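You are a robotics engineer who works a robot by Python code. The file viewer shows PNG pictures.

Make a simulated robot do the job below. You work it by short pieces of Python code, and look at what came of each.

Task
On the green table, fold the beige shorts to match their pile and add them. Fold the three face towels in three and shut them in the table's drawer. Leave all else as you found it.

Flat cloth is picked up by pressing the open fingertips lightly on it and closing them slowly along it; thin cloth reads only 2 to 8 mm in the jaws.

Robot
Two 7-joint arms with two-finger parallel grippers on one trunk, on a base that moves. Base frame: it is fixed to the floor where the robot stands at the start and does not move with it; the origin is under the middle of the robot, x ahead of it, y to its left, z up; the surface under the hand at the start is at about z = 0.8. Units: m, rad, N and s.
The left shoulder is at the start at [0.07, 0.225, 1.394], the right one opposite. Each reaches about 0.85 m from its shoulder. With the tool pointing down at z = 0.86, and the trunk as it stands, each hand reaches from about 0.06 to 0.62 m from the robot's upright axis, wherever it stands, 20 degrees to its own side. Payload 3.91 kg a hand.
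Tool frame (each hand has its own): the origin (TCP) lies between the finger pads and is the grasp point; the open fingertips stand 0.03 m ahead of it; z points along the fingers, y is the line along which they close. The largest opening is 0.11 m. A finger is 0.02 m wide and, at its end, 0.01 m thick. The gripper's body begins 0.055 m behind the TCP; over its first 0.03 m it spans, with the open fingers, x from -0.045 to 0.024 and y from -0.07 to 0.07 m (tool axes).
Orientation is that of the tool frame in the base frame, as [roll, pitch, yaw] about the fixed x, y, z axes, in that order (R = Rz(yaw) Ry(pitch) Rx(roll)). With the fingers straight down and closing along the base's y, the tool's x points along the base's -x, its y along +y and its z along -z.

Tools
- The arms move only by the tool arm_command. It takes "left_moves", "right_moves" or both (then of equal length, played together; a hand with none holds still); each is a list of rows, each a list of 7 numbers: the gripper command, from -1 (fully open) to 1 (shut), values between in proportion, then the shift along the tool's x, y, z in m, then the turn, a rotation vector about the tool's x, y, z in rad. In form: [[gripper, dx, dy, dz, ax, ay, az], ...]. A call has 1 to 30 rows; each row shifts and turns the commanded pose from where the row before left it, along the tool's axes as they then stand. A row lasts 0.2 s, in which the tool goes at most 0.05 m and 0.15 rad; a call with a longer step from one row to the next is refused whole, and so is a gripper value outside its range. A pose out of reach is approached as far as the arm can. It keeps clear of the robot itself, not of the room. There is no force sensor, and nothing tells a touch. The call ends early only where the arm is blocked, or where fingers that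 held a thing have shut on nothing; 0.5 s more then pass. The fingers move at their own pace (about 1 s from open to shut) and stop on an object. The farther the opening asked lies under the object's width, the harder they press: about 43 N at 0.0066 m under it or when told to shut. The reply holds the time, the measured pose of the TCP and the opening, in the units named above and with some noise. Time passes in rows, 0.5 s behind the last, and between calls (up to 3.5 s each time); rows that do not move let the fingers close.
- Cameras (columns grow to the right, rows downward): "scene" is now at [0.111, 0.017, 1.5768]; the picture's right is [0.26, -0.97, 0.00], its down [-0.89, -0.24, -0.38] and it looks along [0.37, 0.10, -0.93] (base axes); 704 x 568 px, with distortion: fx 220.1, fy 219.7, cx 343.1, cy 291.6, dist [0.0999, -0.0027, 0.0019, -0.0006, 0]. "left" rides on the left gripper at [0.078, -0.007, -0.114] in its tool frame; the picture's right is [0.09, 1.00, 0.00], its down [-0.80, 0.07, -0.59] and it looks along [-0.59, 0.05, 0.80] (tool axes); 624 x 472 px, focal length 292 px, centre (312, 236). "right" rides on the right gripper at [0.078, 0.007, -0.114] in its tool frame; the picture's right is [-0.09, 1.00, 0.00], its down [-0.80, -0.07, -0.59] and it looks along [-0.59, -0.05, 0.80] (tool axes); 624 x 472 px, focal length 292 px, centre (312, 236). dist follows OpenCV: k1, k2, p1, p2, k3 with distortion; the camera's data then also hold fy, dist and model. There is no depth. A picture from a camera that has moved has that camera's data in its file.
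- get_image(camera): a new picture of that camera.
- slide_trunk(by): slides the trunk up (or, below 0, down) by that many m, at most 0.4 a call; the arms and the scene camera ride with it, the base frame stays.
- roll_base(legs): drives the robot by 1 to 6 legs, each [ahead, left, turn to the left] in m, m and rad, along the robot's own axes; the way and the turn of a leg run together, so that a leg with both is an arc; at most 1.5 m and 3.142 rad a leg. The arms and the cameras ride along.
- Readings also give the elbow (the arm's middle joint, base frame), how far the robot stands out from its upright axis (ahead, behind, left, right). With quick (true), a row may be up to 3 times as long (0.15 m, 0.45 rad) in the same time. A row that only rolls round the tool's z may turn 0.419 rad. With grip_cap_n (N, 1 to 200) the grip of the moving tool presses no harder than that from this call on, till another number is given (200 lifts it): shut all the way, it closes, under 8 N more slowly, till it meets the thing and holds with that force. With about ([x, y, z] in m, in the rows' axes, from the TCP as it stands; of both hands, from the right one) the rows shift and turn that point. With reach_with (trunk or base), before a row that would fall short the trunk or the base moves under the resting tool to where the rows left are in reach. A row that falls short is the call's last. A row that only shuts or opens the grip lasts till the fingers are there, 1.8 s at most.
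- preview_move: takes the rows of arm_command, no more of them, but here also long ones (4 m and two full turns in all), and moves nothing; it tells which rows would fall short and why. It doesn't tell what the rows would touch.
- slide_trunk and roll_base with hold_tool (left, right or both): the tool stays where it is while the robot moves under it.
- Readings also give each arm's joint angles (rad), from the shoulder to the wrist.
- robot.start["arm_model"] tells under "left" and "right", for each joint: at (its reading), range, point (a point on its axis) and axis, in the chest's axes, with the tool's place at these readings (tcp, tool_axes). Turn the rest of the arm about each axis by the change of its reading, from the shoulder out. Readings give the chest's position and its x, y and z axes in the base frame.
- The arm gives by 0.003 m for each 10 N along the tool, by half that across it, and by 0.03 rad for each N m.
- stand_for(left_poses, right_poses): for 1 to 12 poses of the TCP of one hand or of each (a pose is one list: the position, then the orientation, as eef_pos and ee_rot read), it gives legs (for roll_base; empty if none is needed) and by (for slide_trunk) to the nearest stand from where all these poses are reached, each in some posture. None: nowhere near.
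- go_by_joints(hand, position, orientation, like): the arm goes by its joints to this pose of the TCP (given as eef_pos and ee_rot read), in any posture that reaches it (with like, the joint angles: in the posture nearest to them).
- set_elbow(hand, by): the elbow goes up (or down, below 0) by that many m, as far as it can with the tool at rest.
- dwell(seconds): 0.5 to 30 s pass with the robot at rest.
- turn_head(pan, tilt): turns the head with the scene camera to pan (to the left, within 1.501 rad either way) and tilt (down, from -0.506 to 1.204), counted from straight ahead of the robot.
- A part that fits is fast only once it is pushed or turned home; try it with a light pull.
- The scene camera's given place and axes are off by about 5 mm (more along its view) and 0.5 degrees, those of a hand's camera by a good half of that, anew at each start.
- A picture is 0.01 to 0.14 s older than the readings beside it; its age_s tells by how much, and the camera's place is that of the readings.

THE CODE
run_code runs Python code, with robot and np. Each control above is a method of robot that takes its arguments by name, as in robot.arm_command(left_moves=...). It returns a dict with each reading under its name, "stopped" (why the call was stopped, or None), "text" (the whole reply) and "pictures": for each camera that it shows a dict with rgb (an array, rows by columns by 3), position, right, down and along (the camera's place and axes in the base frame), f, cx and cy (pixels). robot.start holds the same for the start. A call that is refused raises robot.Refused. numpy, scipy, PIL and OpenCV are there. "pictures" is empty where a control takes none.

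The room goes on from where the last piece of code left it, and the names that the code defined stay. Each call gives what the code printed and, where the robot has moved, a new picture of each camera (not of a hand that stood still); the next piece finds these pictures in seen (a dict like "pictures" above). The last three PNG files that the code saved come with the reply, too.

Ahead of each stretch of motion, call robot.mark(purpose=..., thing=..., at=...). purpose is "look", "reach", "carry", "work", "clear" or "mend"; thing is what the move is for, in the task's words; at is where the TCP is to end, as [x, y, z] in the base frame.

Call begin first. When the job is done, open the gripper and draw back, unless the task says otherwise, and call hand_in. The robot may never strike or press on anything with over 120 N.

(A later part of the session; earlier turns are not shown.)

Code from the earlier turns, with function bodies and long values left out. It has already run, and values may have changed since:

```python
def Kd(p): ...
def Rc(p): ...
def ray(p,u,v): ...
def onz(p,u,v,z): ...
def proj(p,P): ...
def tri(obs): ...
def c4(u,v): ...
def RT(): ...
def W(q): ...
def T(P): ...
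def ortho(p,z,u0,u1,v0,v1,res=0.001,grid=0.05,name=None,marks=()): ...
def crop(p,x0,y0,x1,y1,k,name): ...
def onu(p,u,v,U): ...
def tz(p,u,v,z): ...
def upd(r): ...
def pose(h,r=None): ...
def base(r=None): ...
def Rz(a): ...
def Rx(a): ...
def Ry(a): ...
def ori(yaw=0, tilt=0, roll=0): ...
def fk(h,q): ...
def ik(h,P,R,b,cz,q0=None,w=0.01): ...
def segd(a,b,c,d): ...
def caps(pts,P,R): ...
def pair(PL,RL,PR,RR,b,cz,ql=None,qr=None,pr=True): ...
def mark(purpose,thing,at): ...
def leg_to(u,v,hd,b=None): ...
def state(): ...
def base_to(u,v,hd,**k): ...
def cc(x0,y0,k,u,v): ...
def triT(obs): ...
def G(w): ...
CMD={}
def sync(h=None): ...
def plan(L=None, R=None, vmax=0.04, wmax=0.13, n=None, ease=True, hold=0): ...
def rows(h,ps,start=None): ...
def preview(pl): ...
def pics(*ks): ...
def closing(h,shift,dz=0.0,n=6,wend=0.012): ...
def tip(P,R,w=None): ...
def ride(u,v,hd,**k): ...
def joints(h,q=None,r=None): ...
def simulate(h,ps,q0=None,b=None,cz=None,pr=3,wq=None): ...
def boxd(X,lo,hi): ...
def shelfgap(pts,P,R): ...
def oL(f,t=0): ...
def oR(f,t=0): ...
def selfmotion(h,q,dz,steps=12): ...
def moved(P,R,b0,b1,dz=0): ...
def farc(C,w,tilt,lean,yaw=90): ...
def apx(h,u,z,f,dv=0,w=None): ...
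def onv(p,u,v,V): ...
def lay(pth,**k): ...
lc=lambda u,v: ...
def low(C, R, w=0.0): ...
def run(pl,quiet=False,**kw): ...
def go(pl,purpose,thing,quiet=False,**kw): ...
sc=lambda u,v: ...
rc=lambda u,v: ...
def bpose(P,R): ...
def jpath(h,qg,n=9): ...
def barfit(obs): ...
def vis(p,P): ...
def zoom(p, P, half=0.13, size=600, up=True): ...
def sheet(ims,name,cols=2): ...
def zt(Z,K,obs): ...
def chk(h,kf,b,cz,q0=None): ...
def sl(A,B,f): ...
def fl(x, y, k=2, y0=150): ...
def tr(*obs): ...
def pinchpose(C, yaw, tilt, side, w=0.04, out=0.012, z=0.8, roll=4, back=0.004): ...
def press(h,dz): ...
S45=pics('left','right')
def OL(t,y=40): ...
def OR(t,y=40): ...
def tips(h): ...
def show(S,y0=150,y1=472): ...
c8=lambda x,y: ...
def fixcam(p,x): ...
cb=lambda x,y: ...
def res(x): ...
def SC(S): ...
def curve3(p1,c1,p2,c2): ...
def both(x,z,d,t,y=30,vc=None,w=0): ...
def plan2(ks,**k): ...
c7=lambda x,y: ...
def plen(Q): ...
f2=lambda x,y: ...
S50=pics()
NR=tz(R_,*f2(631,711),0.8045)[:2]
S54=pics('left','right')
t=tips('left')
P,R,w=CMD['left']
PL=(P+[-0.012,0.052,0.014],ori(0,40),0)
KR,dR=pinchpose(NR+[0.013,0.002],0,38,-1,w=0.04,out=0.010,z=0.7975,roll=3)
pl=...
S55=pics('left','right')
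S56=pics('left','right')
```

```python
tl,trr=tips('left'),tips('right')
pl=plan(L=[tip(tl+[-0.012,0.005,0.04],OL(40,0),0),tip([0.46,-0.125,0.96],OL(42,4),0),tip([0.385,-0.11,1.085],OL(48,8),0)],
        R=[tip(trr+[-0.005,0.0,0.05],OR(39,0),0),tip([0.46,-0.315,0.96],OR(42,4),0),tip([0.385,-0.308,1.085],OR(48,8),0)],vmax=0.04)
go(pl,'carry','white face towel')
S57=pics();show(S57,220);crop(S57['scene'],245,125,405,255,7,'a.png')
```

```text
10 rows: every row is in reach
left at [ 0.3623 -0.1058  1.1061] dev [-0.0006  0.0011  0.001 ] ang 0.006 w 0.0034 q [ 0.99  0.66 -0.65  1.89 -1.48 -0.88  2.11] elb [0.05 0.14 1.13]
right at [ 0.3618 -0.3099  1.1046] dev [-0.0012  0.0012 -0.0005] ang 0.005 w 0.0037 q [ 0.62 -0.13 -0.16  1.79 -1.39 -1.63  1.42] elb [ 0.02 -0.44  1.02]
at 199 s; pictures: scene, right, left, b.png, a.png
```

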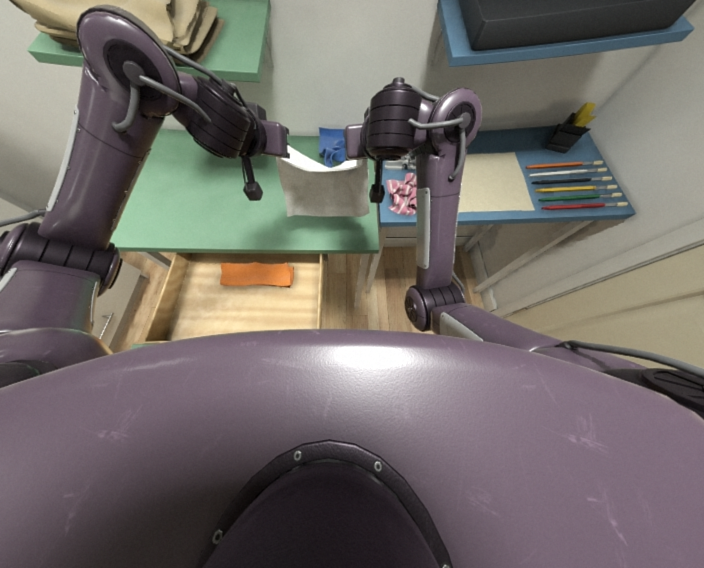

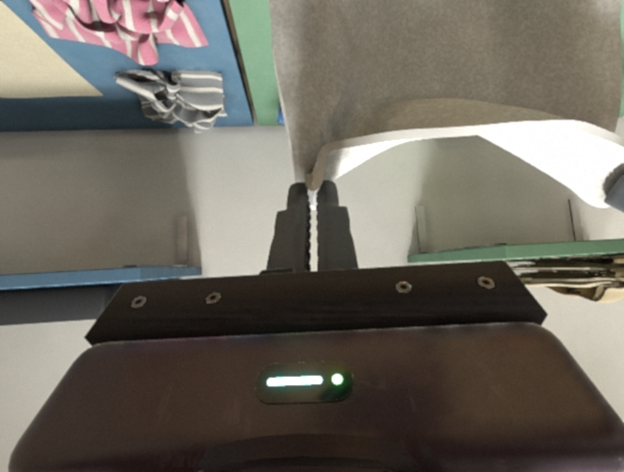

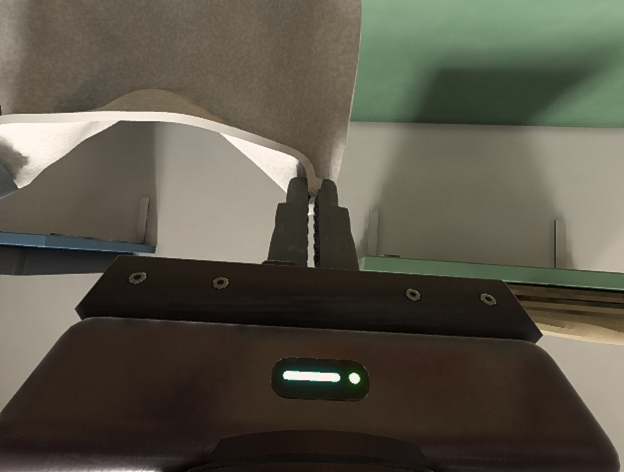

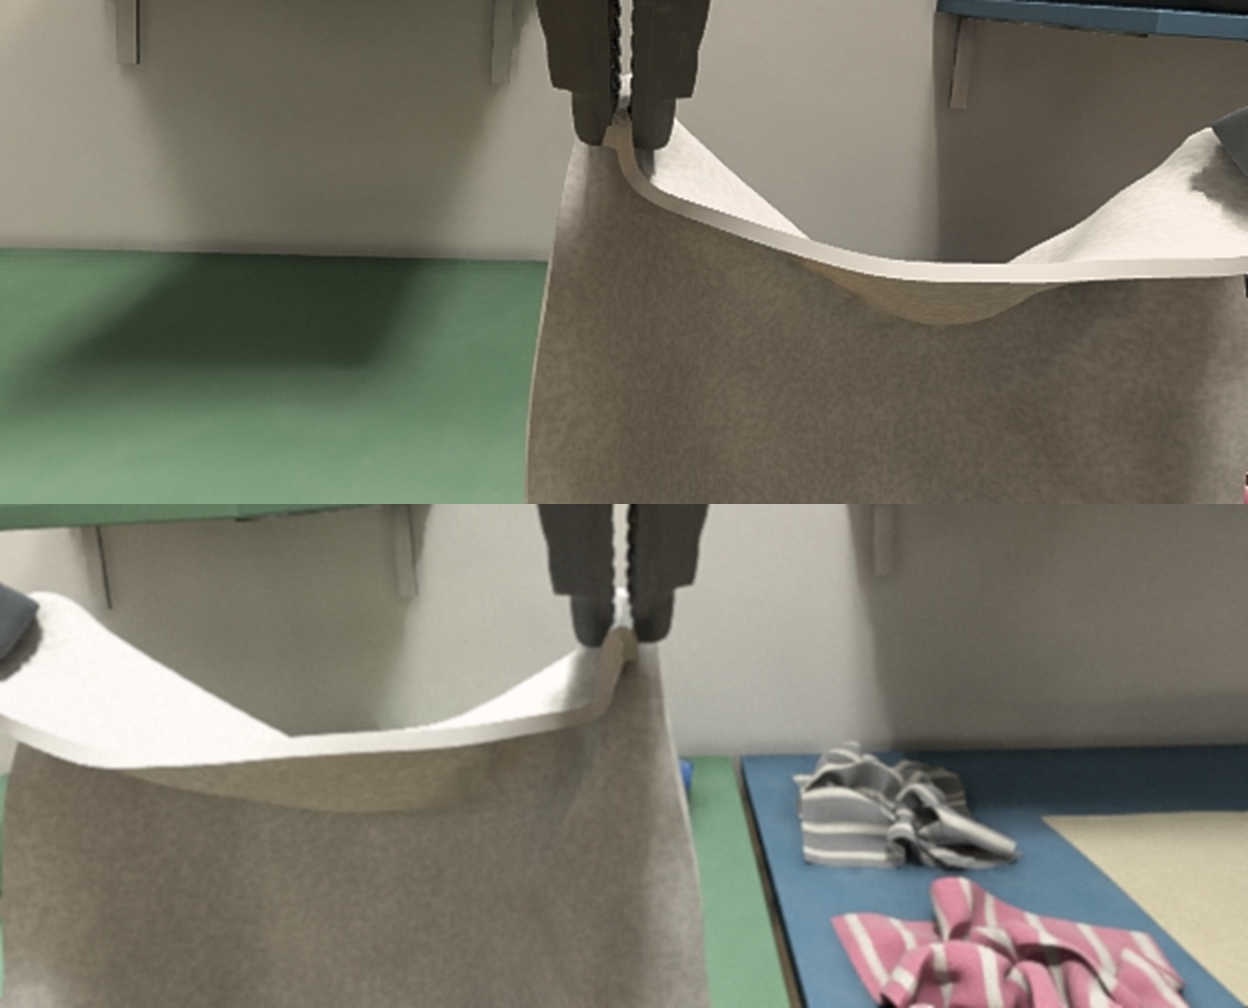

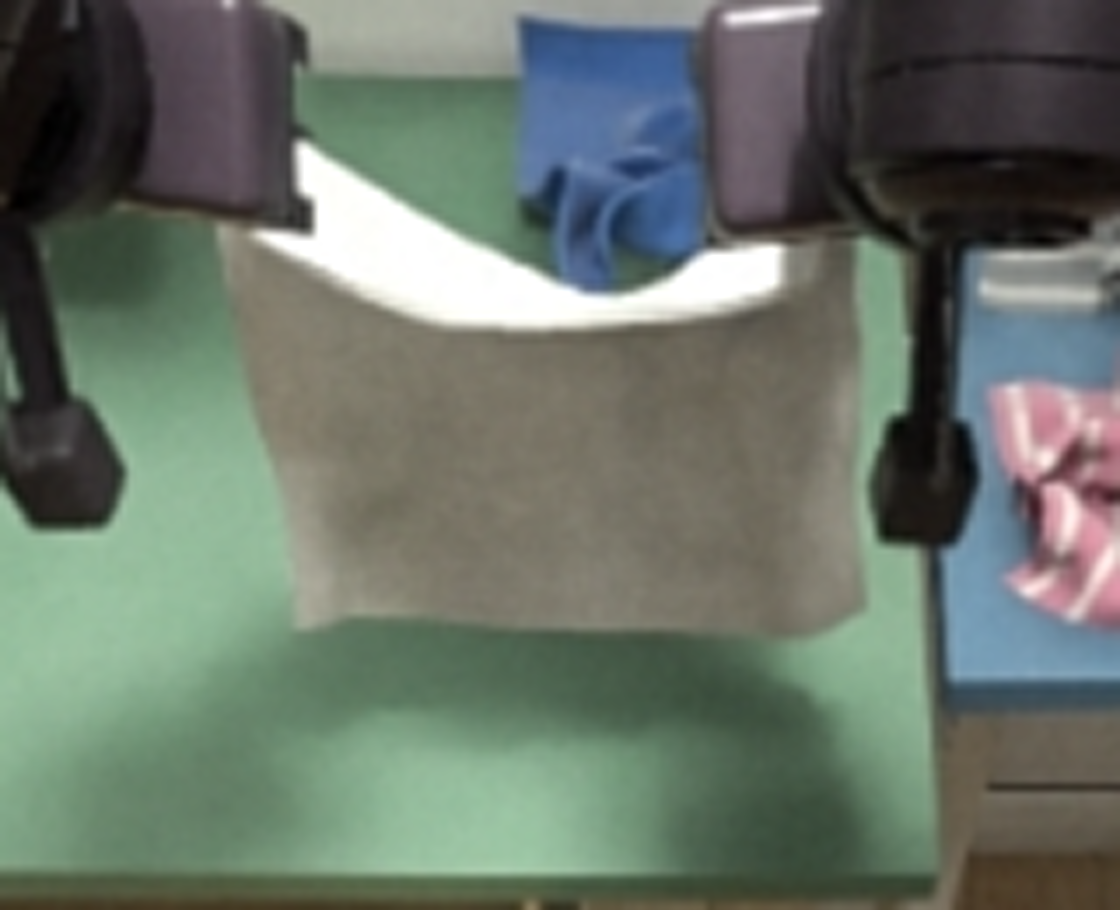

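```python
p=SC(S57);c7b=lambda x,y:cc(245,125,7,x,y)
print(tips('left'),tips('right'))
for U in (0.39,0.405,0.42):
    print(U,[onu(p,*c7b(*a),U).round(3) for a in [(298,628),(380,615),(600,628),(780,638),(866,608)]])
print('shadow',[tz(p,*c7b(*a),0.8).round(3) for a in [(400,712),(520,745),(640,722)]])
L_,R_=S57['left'],S57['right']
eL=[f2(*a) for a in [(625,160),(645,190),(700,212),(800,245),(900,268),(1000,272),(1120,268),(1240,265)]]
eR=[f2(*a) for a in [(2,722),(50,745),(100,759),(200,753),(300,745),(400,740),(500,728),(590,713),(612,680),(622,640)]]
eS=[c7b(*a) for a in [(255,238),(330,275),(400,312),(460,328),(560,330),(660,320),(740,305),(778,290)]]
E=curve3(L_,eL,p,eS);print(E.round(3))
E=curve3(R_,eR,p,eS);print(E.round(3))
```

```text
[ 0.3844 -0.1089  1.0861] [ 0.3838 -0.3069  1.0844]
0.39 [array([ 0.39 , -0.074,  0.872]), array([ 0.39 , -0.114,  0.882]), array([ 0.39 , -0.216,  0.875]), array([ 0.39 , -0.301,  0.87 ]), array([ 0.39 , -0.34 ,  0.889])]
0.405 [array([ 0.405, -0.069,  0.855]), array([ 0.405, -0.11 ,  0.865]), array([ 0.405, -0.215,  0.858]), array([ 0.405, -0.302,  0.852]), array([ 0.405, -0.342,  0.872])]
0.42 [array([ 0.42 , -0.063,  0.838]), array([ 0.42 , -0.105,  0.848]), array([ 0.42 , -0.213,  0.841]), array([ 0.42 , -0.303,  0.835]), array([ 0.42 , -0.344,  0.855])]
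shadow [array([ 0.4  , -0.108,  0.8  ]), array([ 0.381, -0.171,  0.8  ]), array([ 0.396, -0.232,  0.8  ])]
[[ 0.379 -0.11   1.073  0.002]
 [ 0.385 -0.116  1.064  0.   ]
 [ 0.379 -0.131  1.06   0.   ]
 [ 0.367 -0.156  1.057  0.   ]
 [ 0.363 -0.181  1.054  0.   ]
 [ 0.363 -0.208  1.054  0.   ]
 [ 0.369 -0.249  1.053  0.   ]
 [ 0.363 -0.274  1.06   0.005]]
[[ 0.352 -0.155  1.072  0.   ]
 [ 0.359 -0.159  1.064  0.   ]
 [ 0.377 -0.152  1.051  0.   ]
 [ 0.352 -0.206  1.063  0.   ]
 [ 0.353 -0.231  1.064  0.   ]
 [ 0.359 -0.253  1.062  0.   ]
 [ 0.366 -0.276  1.061  0.   ]
 [ 0.383 -0.293  1.055  0.007]
 [ 0.37  -0.297  1.068  0.016]
 [ 0.35  -0.299  1.084  0.022]]
at 199 s; pictures: none, as the robot has not moved
```

```python
mark('carry','white face towel',[0.26,0.0,1.10])
ride(-0.35,0.04,0)
pl=plan2([both(0.215,1.05,0.212,46,12),both(0.178,0.975,0.222,42,12)],vmax=0.035)
go(pl,'carry','white face towel')
S58=pics();show(S58,220);crop(S58['scene'],255,170,425,330,7,'a.png')
```

```text
t 202.4 stopped None base [-0.352  0.045] -0.0 chest z 1.2534
  left [0.2465 0.1927 1.1055] zax [ 0.74 -0.11 -0.67] yax [ 0.14  0.99 -0.  ] w 0.0034 q [ 0.98  0.66 -0.65  1.89 -1.47 -0.88  2.11] elb [-0.07  0.44  1.13]
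  right [ 0.2453 -0.011   1.1052] zax [ 0.73  0.1  -0.67] yax [-0.13  0.99 -0.  ] w 0.0037 q [ 0.62 -0.13 -0.16  1.79 -1.39 -1.63  1.42] elb [-0.09 -0.14  1.02]
6 rows: every row is in reach
left at [0.1573 0.1765 0.9965] dev [-0.0011 -0.0017 -0.0008] ang 0.007 w 0.0034 q [ 0.98  0.92 -1.09  2.15 -1.14 -0.83  2.19] elb [-0.11  0.49  1.15]
right at [ 0.1572 -0.0519  0.9972] dev [-0.0012  0.0003 -0.0001] ang 0.004 w 0.0037 q [ 0.08  0.09 -0.24  2.15 -0.64 -1.45  0.72] elb [-0.24 -0.21  0.96]
at 205 s; pictures: scene, right, left, b.png, a.png
```

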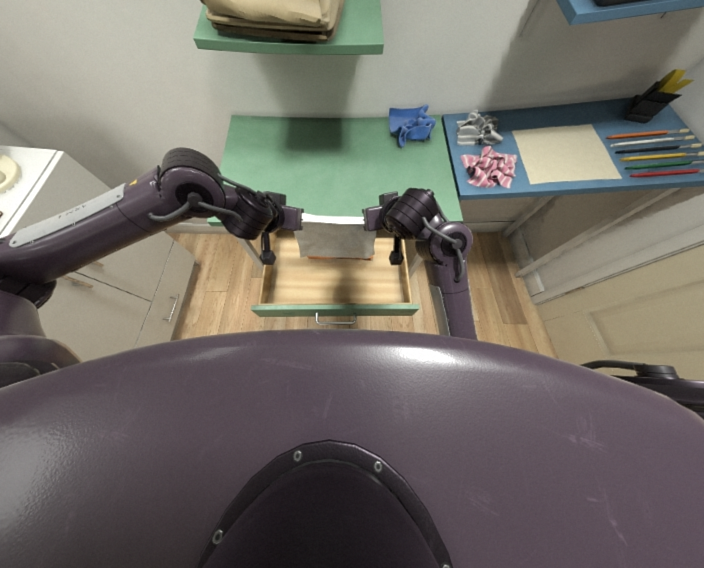

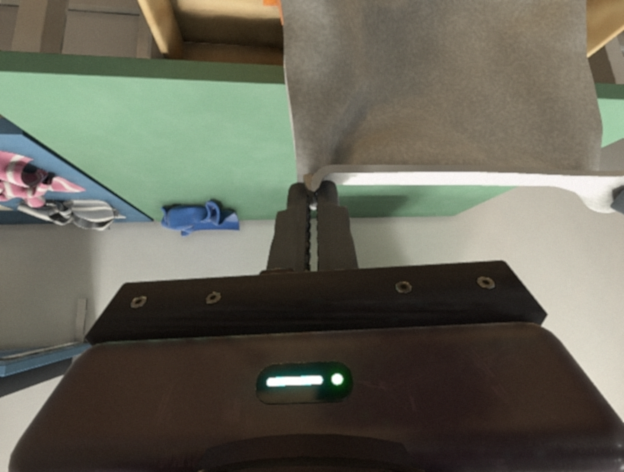

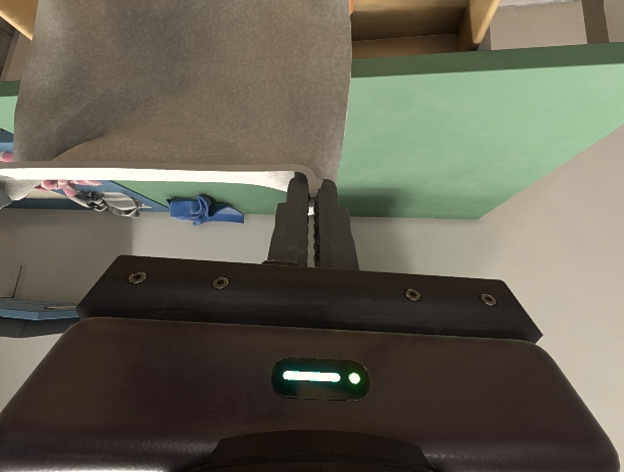

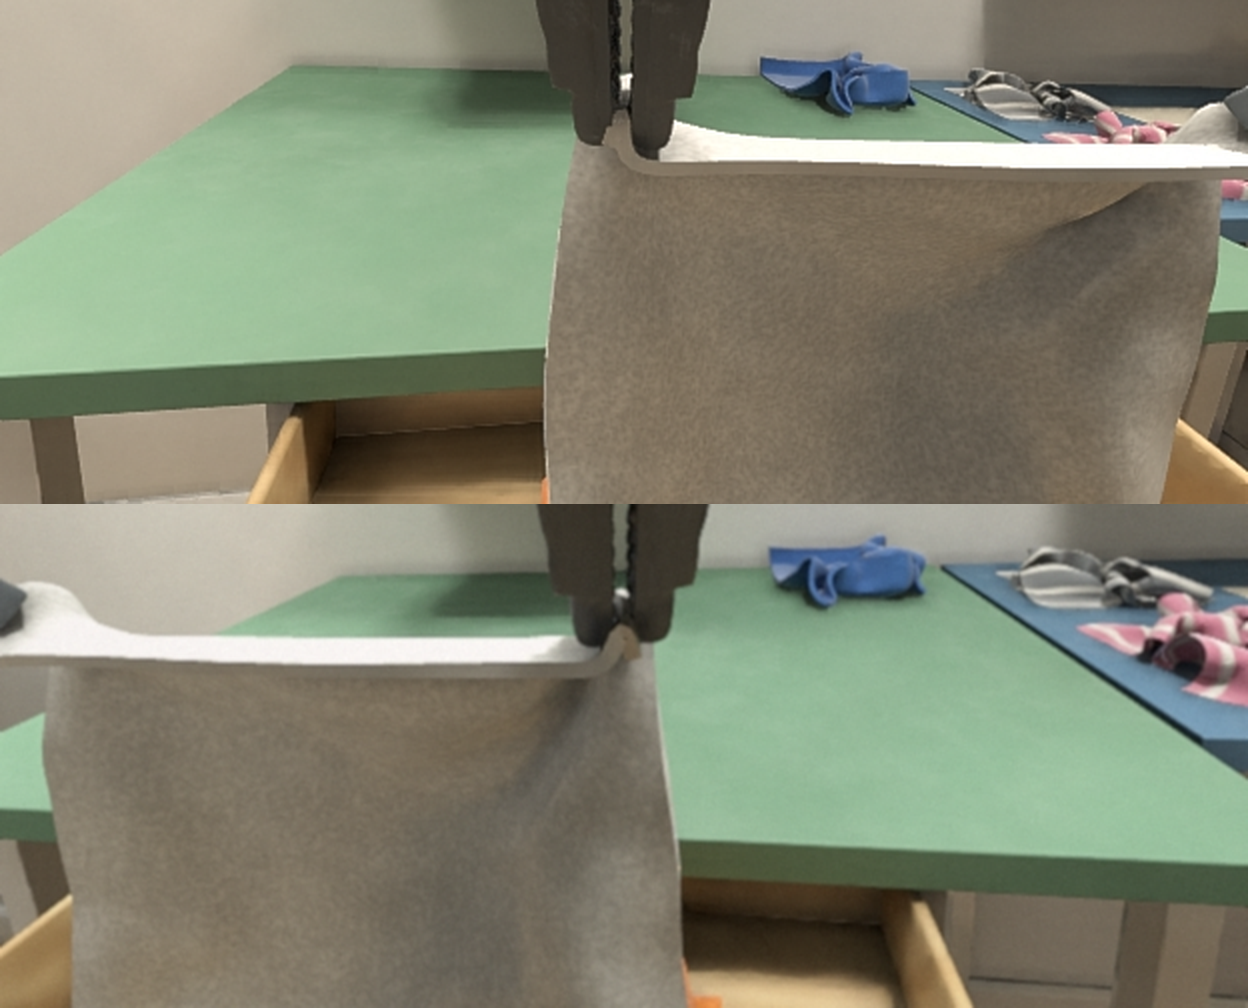

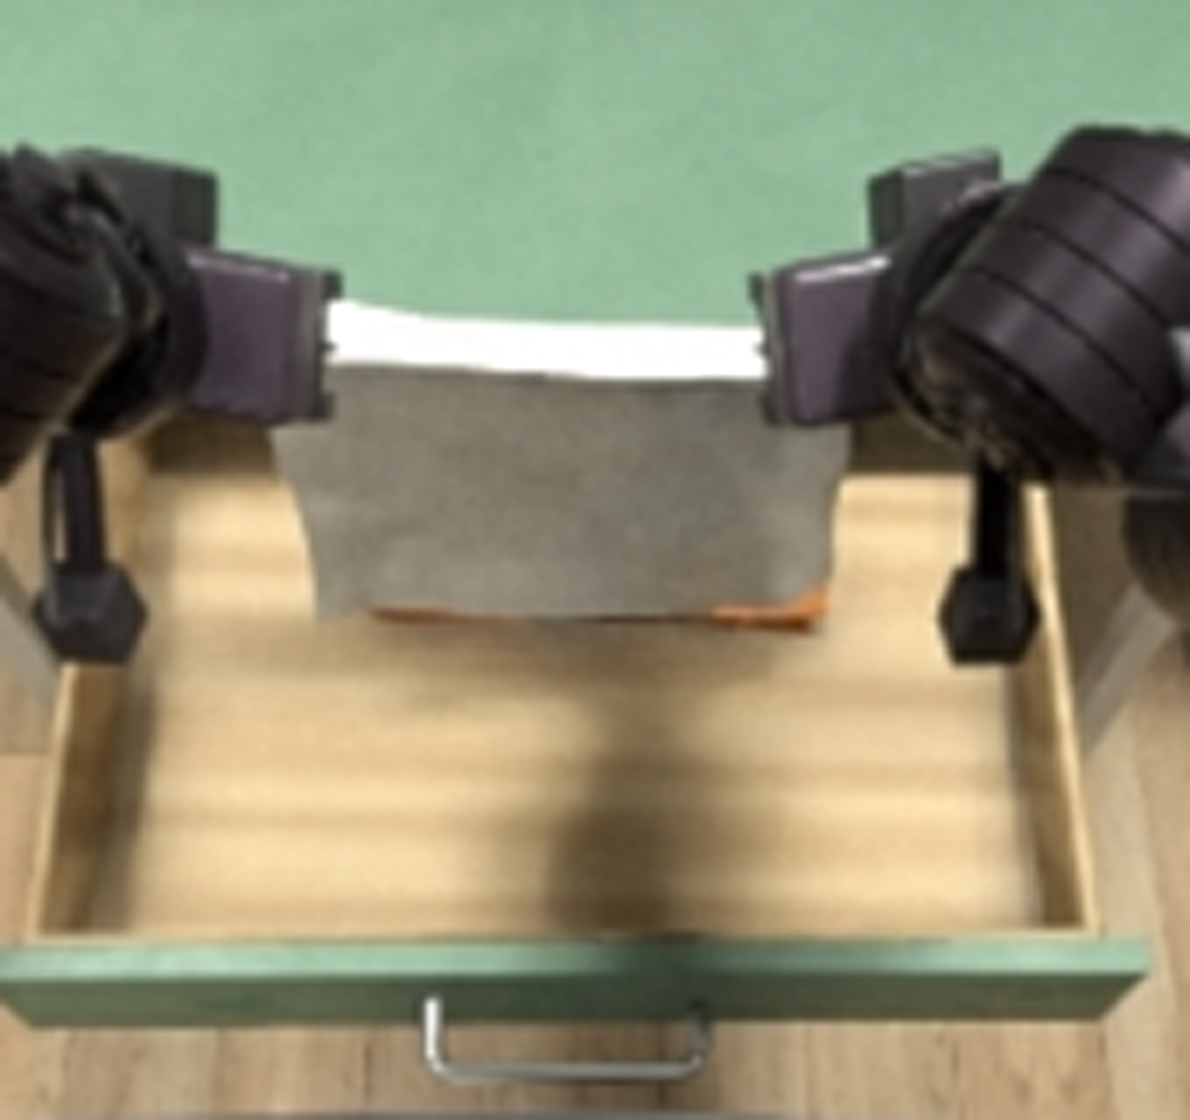

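```python
p=SC(S58);c7=lambda x,y:cc(255,170,7,x,y);L_,R_=S58['left'],S58['right']
print(tips('left'),tips('right'))
for U in (0.18,0.195,0.21):
    print(U,[onu(p,*c7(*a),U).round(3) for a in [(318,620),(380,607),(560,615),(720,608),(825,588)]])
print('shadow',[tz(p,*c7(*a),0.7).round(3) for a in [(330,660),(420,700),(720,680)]])
eR=[f2(*a) for a in [(1222,190),(1218,260),(1200,340),(1178,420),(1162,500)]]
sR=[c7(*a) for a in [(852,400),(848,440),(835,490),(830,540),(825,588)]]
print(curve3(L_,eR,p,sR).round(3))
eL=[f2(*a) for a in [(48,680),(44,740),(58,820),(72,900),(73,1000)]]
sL=[c7(*a) for a in [(262,390),(272,430),(300,490),(315,540),(318,620)]]
print(curve3(R_,eL,p,sL).round(3))
print('top edge',[tz(p,*c7(*a),0.965).round(3) for a in [(340,365),(560,375),(760,378)]],[tz(p,*c7(*a),0.968).round(3) for a in [(560,322)]])
```

```text
[0.177  0.1721 0.9743] [ 0.1768 -0.0477  0.9748]
0.18 [array([0.18 , 0.198, 0.752]), array([0.18 , 0.163, 0.766]), array([0.18 , 0.071, 0.759]), array([ 0.18 , -0.012,  0.766]), array([ 0.18 , -0.064,  0.785])]
0.195 [array([0.195, 0.204, 0.726]), array([0.195, 0.168, 0.741]), array([0.195, 0.072, 0.733]), array([ 0.195, -0.014,  0.741]), array([ 0.195, -0.068,  0.761])]
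0.21 [array([0.21 , 0.21 , 0.701]), array([0.21 , 0.173, 0.715]), array([0.21 , 0.073, 0.708]), array([ 0.21 , -0.016,  0.716]), array([ 0.21 , -0.071,  0.737])]
shadow [array([0.185, 0.201, 0.7  ]), array([0.16, 0.15, 0.7 ]), array([ 0.173, -0.016,  0.7  ])]
[[ 0.182 -0.055  0.94   0.015]
 [ 0.188 -0.06   0.915  0.   ]
 [ 0.187 -0.061  0.881  0.   ]
 [ 0.186 -0.061  0.845  0.   ]
 [ 0.186 -0.064  0.807  0.   ]]
[[0.19  0.183 0.938 0.021]
 [0.198 0.191 0.916 0.004]
 [0.199 0.194 0.882 0.   ]
 [0.192 0.189 0.85  0.   ]
 [0.183 0.188 0.811 0.   ]]
top edge [array([0.169, 0.148, 0.965]), array([0.165, 0.062, 0.965]), array([ 0.164, -0.016,  0.965])] [array([0.188, 0.062, 0.968])]
at 205 s; pictures: none, as the robot has not moved
```

```python
D=0.220;VC=0.060
pl=plan2([both(0.187,0.922,D,40,12),both(0.152,0.896,D,40,12),both(0.108,0.860,D,38,12)],vmax=0.025)
go(pl,'work','white face towel')
S59=pics();show(S59,220);crop(S59['scene'],255,170,425,330,7,'a.png')
```

```text
8 rows: every row is in reach
left at [0.0896 0.1727 0.8835] dev [-0.0004 -0.0012 -0.0001] ang 0.003 w 0.0034 q [ 0.76  1.01 -1.34  2.17 -0.58 -0.98  1.82] elb [-0.15  0.51  1.13]
right at [ 0.0889 -0.0542  0.884 ] dev [-0.001  -0.0004  0.0004] ang 0.007 w 0.0037 q [ 0.    0.61 -0.65  2.15 -0.21 -1.18  0.9 ] elb [-0.27 -0.35  1.  ]
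at 209 s; pictures: scene, right, left, b.png, a.png
```

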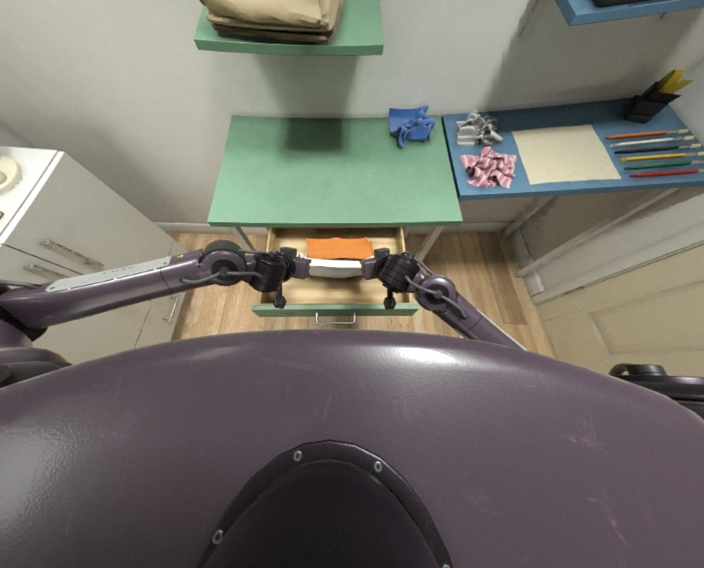

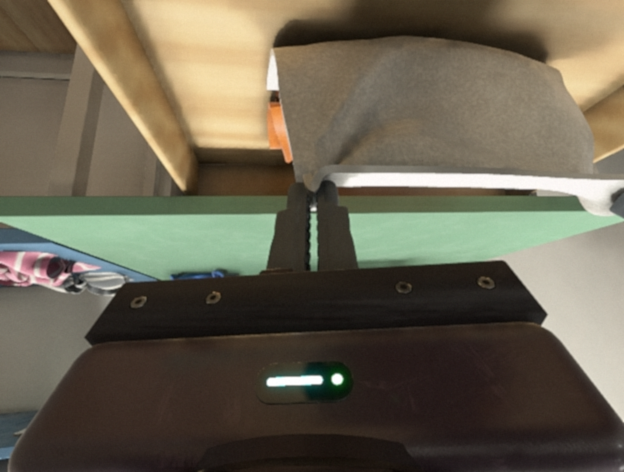

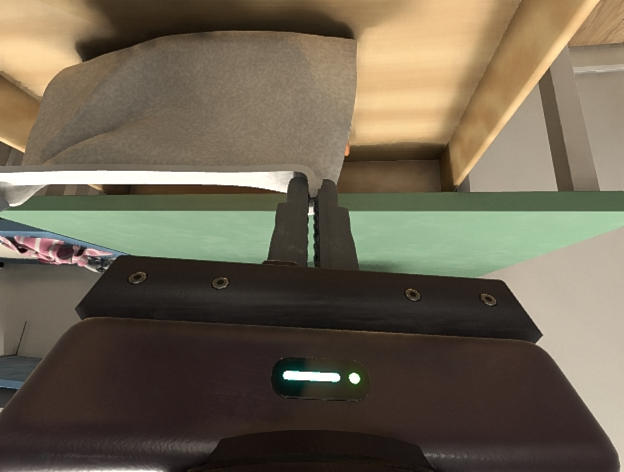

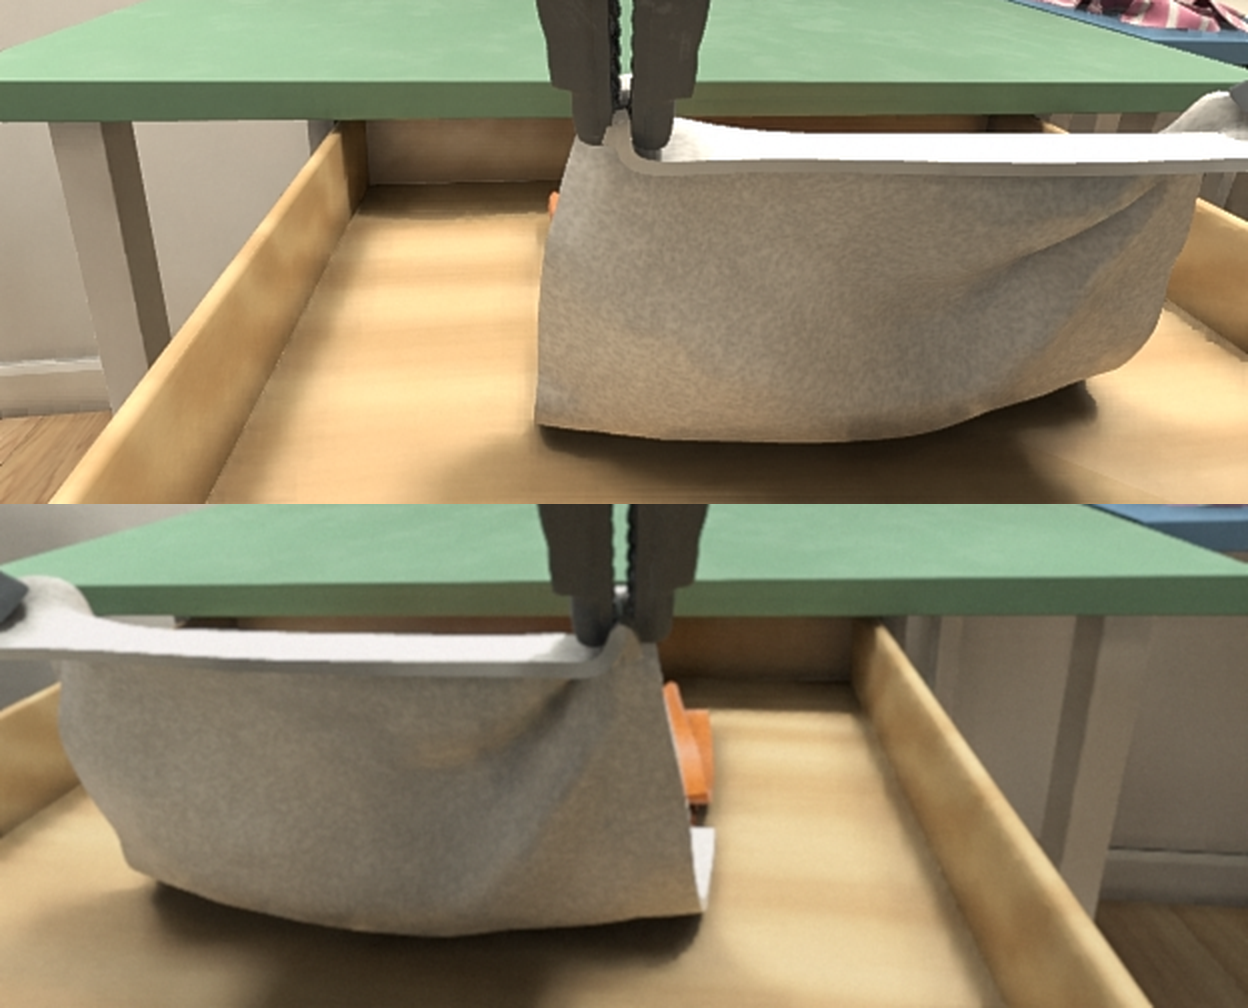

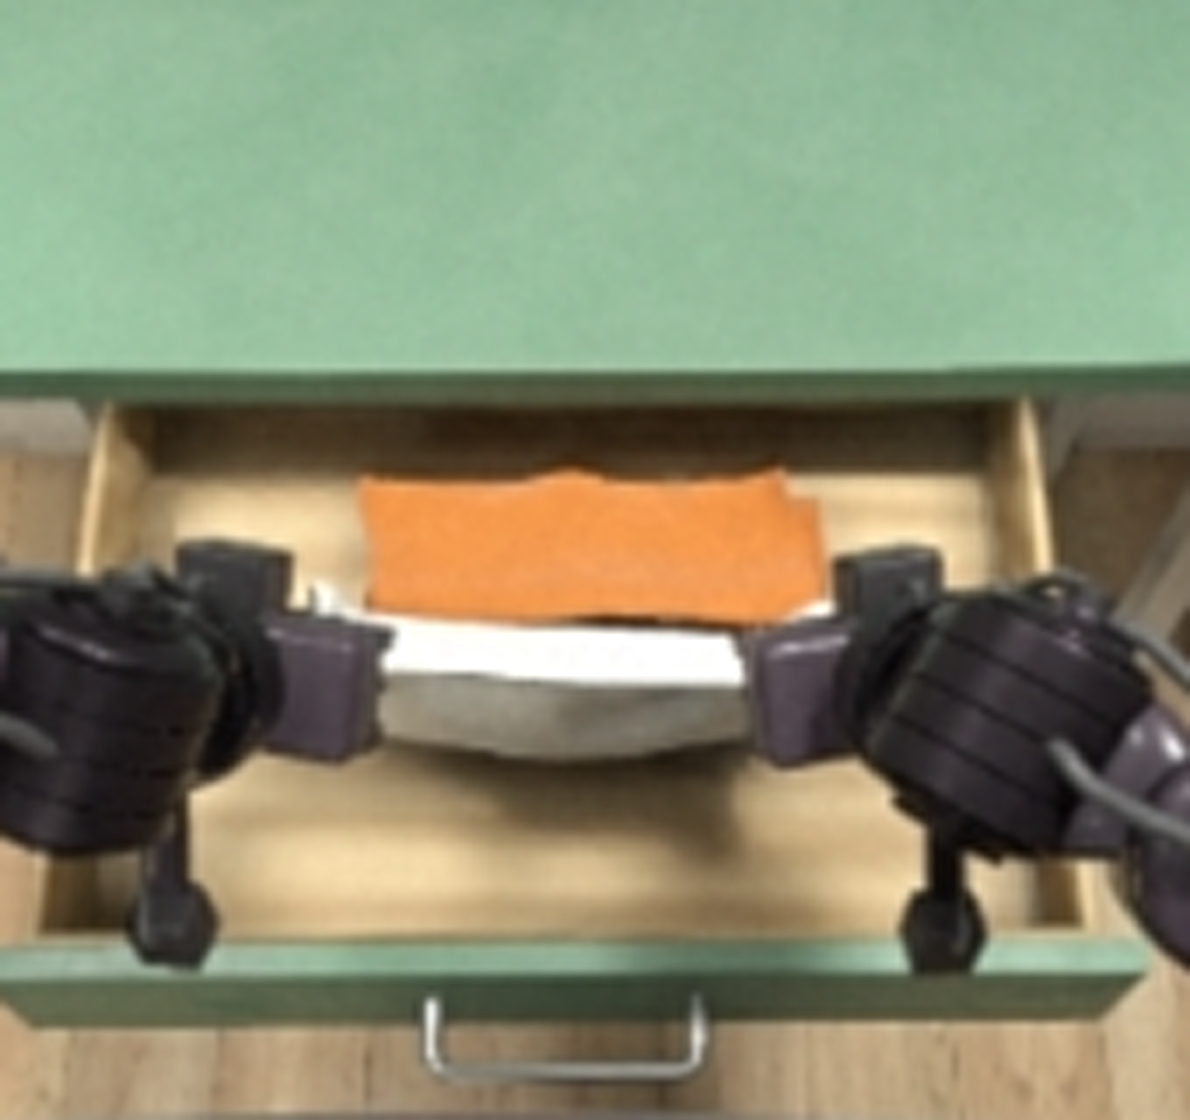

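```python
p=SC(S59);L_,R_=S59['left'],S59['right']
print(tips('left'),tips('right'))
print('free R',tz(R_,*f2(715,828),0.705).round(3),'orange near R',tz(R_,*f2(700,818),0.702).round(3))
print('bend R',tz(R_,*f2(703,912),0.706).round(3),tr((R_,*f2(703,912)),(L_,*f2(1095,377))))
print('bend L',tz(L_,*f2(536,422),0.706).round(3),tr((L_,*f2(536,422)),(R_,*f2(132,868))))
print('bend mid',[tz(L_,*f2(*a),0.708).round(3) for a in [(700,440),(850,441),(960,420)]],[tz(R_,*f2(*a),0.708).round(3) for a in [(280,920),(440,936),(580,925)]])
print('scene bulge',[tz(p,*c7(*a),0.72).round(3) for a in [(420,738),(560,757),(720,735)]])
print('right edge',[onv(L_,*f2(*a),-0.066).round(3) for a in [(1200,178),(1190,235),(1168,280),(1158,325),(1130,362),(1090,378)]])
print('left edge',[onv(R_,*f2(*a),0.192).round(3) for a in [(62,665),(58,720),(80,780),(118,835),(132,868)]])
```

```text
[0.1076 0.1688 0.8599] [ 0.107  -0.0503  0.8604]
free R [ 0.202 -0.074  0.705] orange near R [ 0.212 -0.067  0.702]
bend R [ 0.154 -0.069  0.706] (array([ 0.1474, -0.0689,  0.7091]), array([0.0026, 0.0026]))
bend L [0.147 0.191 0.706] (array([0.1401, 0.1909, 0.7183]), array([0.0026, 0.0026]))
bend mid [array([0.132, 0.126, 0.708]), array([0.126, 0.066, 0.708]), array([0.13 , 0.013, 0.708])] [array([0.133, 0.111, 0.708]), array([0.132, 0.038, 0.708]), array([ 0.142, -0.019,  0.708])]
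scene bulge [array([0.127, 0.146, 0.72 ]), array([0.116, 0.071, 0.72 ]), array([ 0.13 , -0.015,  0.72 ])]
right edge [array([ 0.131, -0.066,  0.82 ]), array([ 0.128, -0.066,  0.797]), array([ 0.13 , -0.066,  0.774]), array([ 0.128, -0.066,  0.753]), array([ 0.133, -0.066,  0.729]), array([ 0.145, -0.066,  0.707])]
left edge [array([0.143, 0.192, 0.823]), array([0.135, 0.192, 0.802]), array([0.136, 0.192, 0.773]), array([0.142, 0.192, 0.738]), array([0.143, 0.192, 0.719])]
at 209 s; pictures: none, as the robot has not moved
```

```python
pl=plan2([both(0.115,0.852,D,38,12),both(0.152,0.820,D,35,12),both(0.190,0.786,D,32,12)],vmax=0.025)
go(pl,'work','white face towel')
S60=pics();show(S60,220);crop(S60['scene'],255,170,425,330,7,'a.png')
```

```text
6 rows: every row is in reach
left at [0.1732 0.172  0.8123] dev [-0.0012 -0.0013  0.0009] ang 0.007 w 0.0034 q [ 0.8   0.78 -1.32  1.72 -0.63 -0.78  1.73] elb [-0.11  0.46  1.1 ]
right at [ 0.1724 -0.054   0.8107] dev [-0.002  -0.0007 -0.0007] ang 0.002 w 0.0037 q [ 0.18  0.39 -0.58  1.71 -0.39 -1.08  0.86] elb [-0.22 -0.29  0.98]
at 212 s; pictures: scene, right, left, b.png, a.png
```

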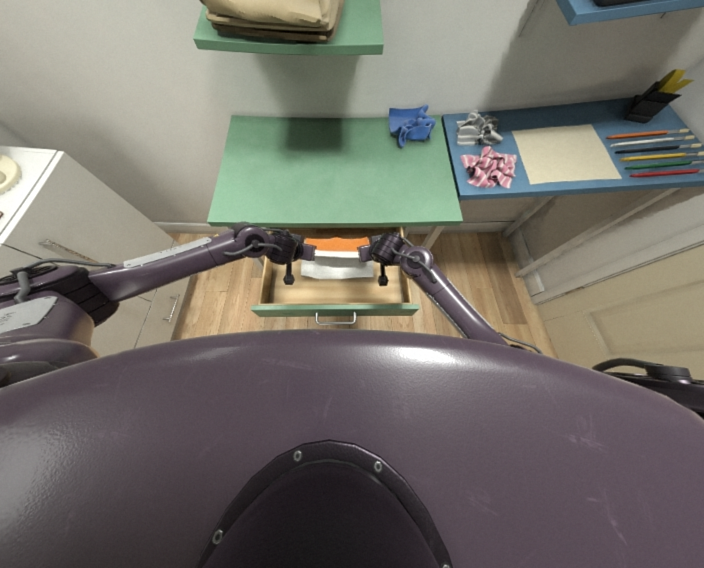

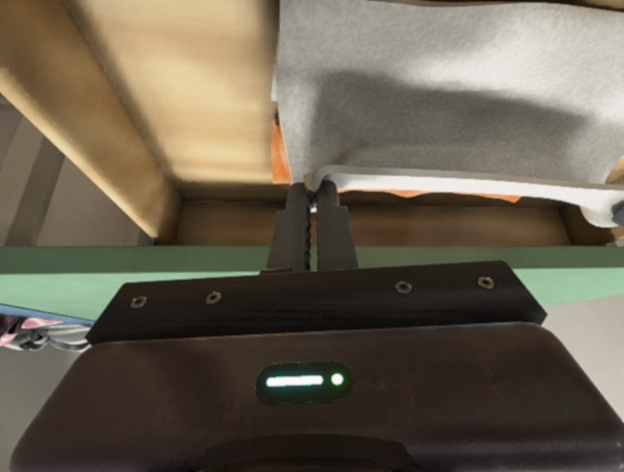

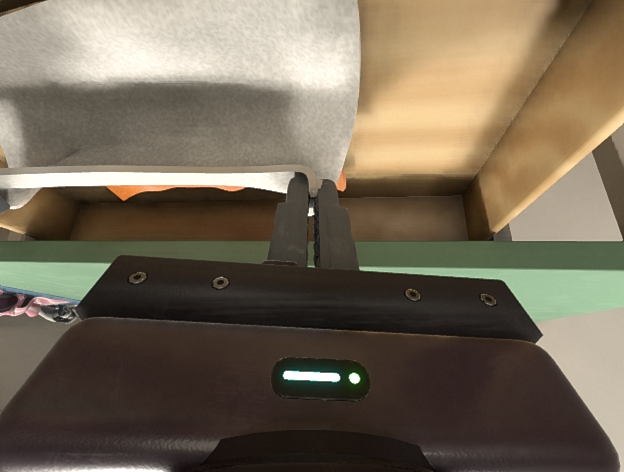

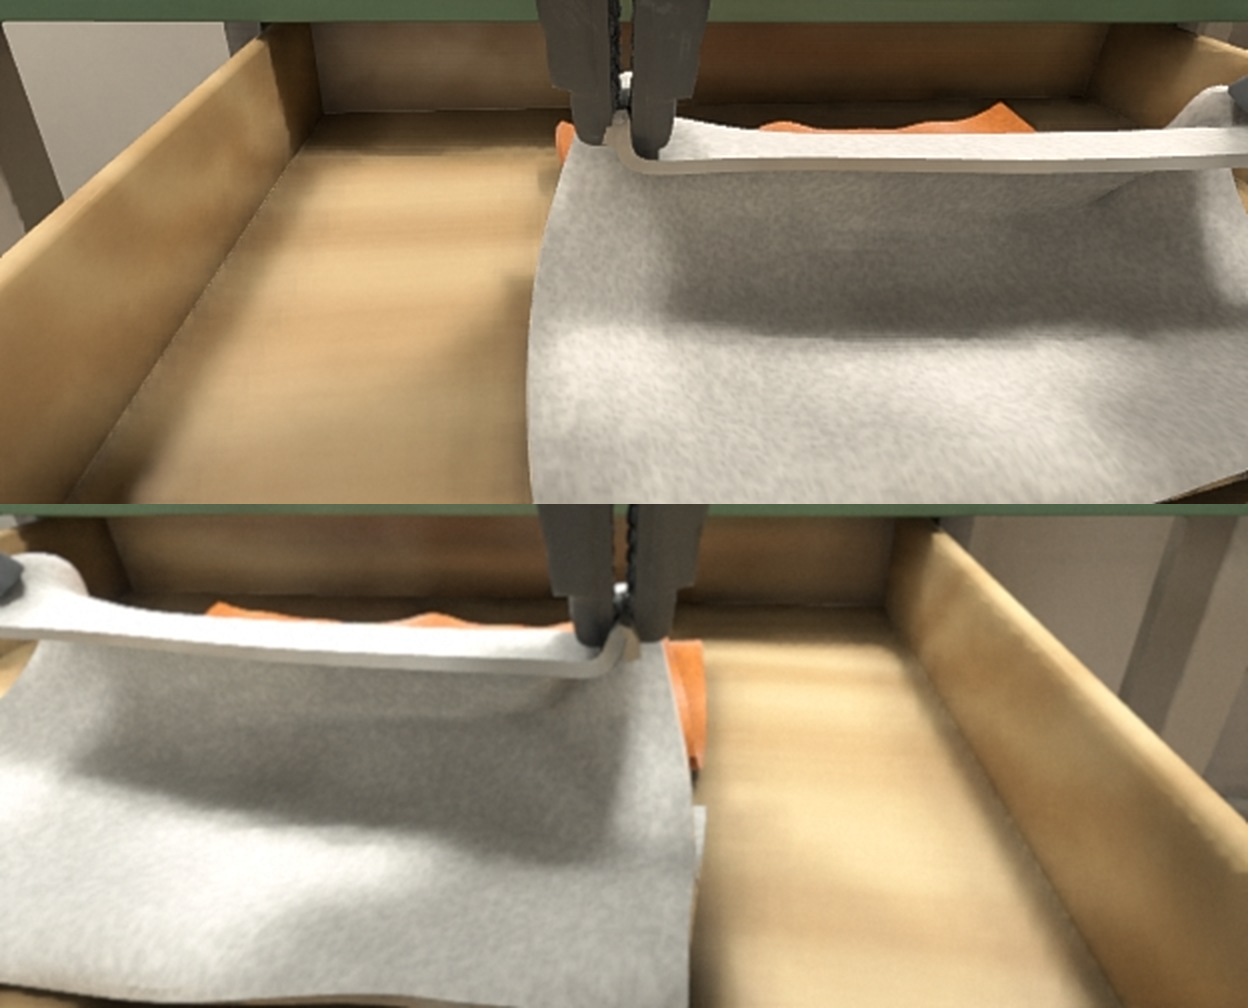

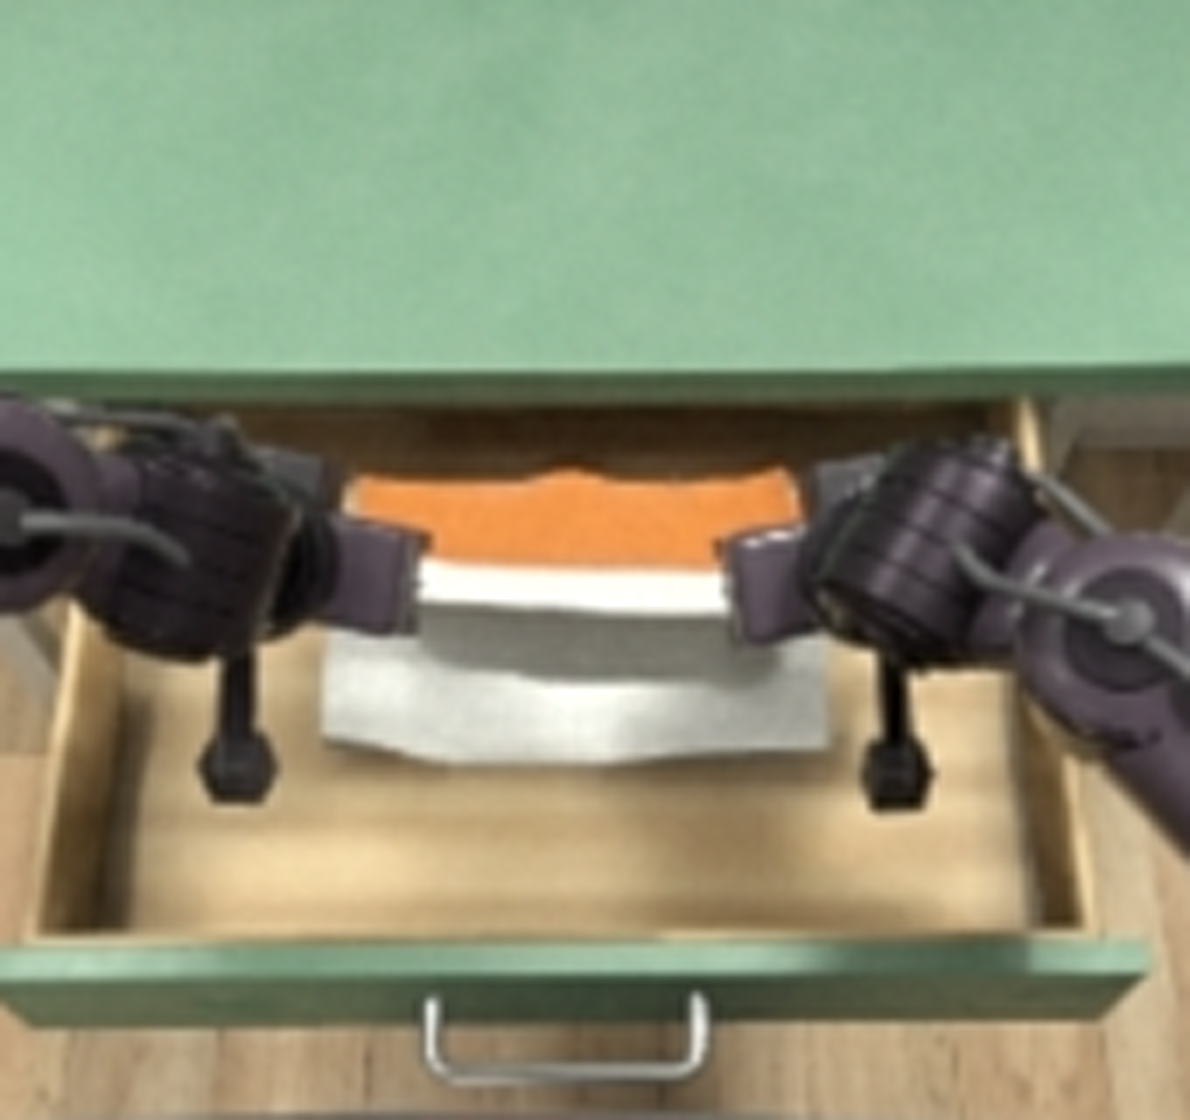

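```python
p=SC(S60);L_,R_=S60['left'],S60['right']
print('apex1',[tz(p,*c7(*a),0.712).round(3) for a in [(322,735),(390,745),(450,762),(580,765),(700,750),(828,748)]])
print('free R',tz(R_,*f2(707,805),0.705).round(3))
print('apex by R',[tz(R_,*f2(*a),0.71).round(3) for a in [(20,988),(200,998),(400,995)]])
print('awning shadow',[tz(p,*c7(*a),0.715).round(3) for a in [(450,668),(580,685),(700,680)]])
```

```text
apex1 [array([0.133, 0.199, 0.712]), array([0.127, 0.163, 0.712]), array([0.117, 0.13 , 0.712]), array([0.116, 0.06 , 0.712]), array([ 0.125, -0.004,  0.712]), array([ 0.126, -0.073,  0.712])]
free R [ 0.201 -0.074  0.705]
apex by R [array([0.122, 0.1  , 0.71 ]), array([0.125, 0.051, 0.71 ]), array([0.131, 0.   , 0.71 ])]
awning shadow [array([0.173, 0.132, 0.715]), array([0.162, 0.061, 0.715]), array([ 0.166, -0.005,  0.715])]
at 212 s; pictures: none, as the robot has not moved
```

```python
pl=plan2([both(0.178,0.774,D,30,10),both(0.153,0.750,D,27,8),both(0.134,0.729,D,25,6)],vmax=0.022)
go(pl,'work','white face towel')
S61=pics();show(S61,220);crop(S61['scene'],255,170,425,330,7,'a.png')
```

```text
5 rows: every row is in reach
left at [0.1208 0.1702 0.7568] dev [-0.0006 -0.0012  0.0006] ang 0.004 w 0.0034 q [ 0.71  0.73 -1.36  1.69 -0.65 -0.86  1.85] elb [-0.12  0.45  1.08]
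right at [ 0.1202 -0.052   0.7562] dev [-0.0012 -0.0007  0.    ] ang 0.009 w 0.0037 q [ 0.1   0.39 -0.67  1.68 -0.27 -1.12  0.91] elb [-0.24 -0.29  0.98]
at 213 s; pictures: scene, right, left, b.png, a.png
```

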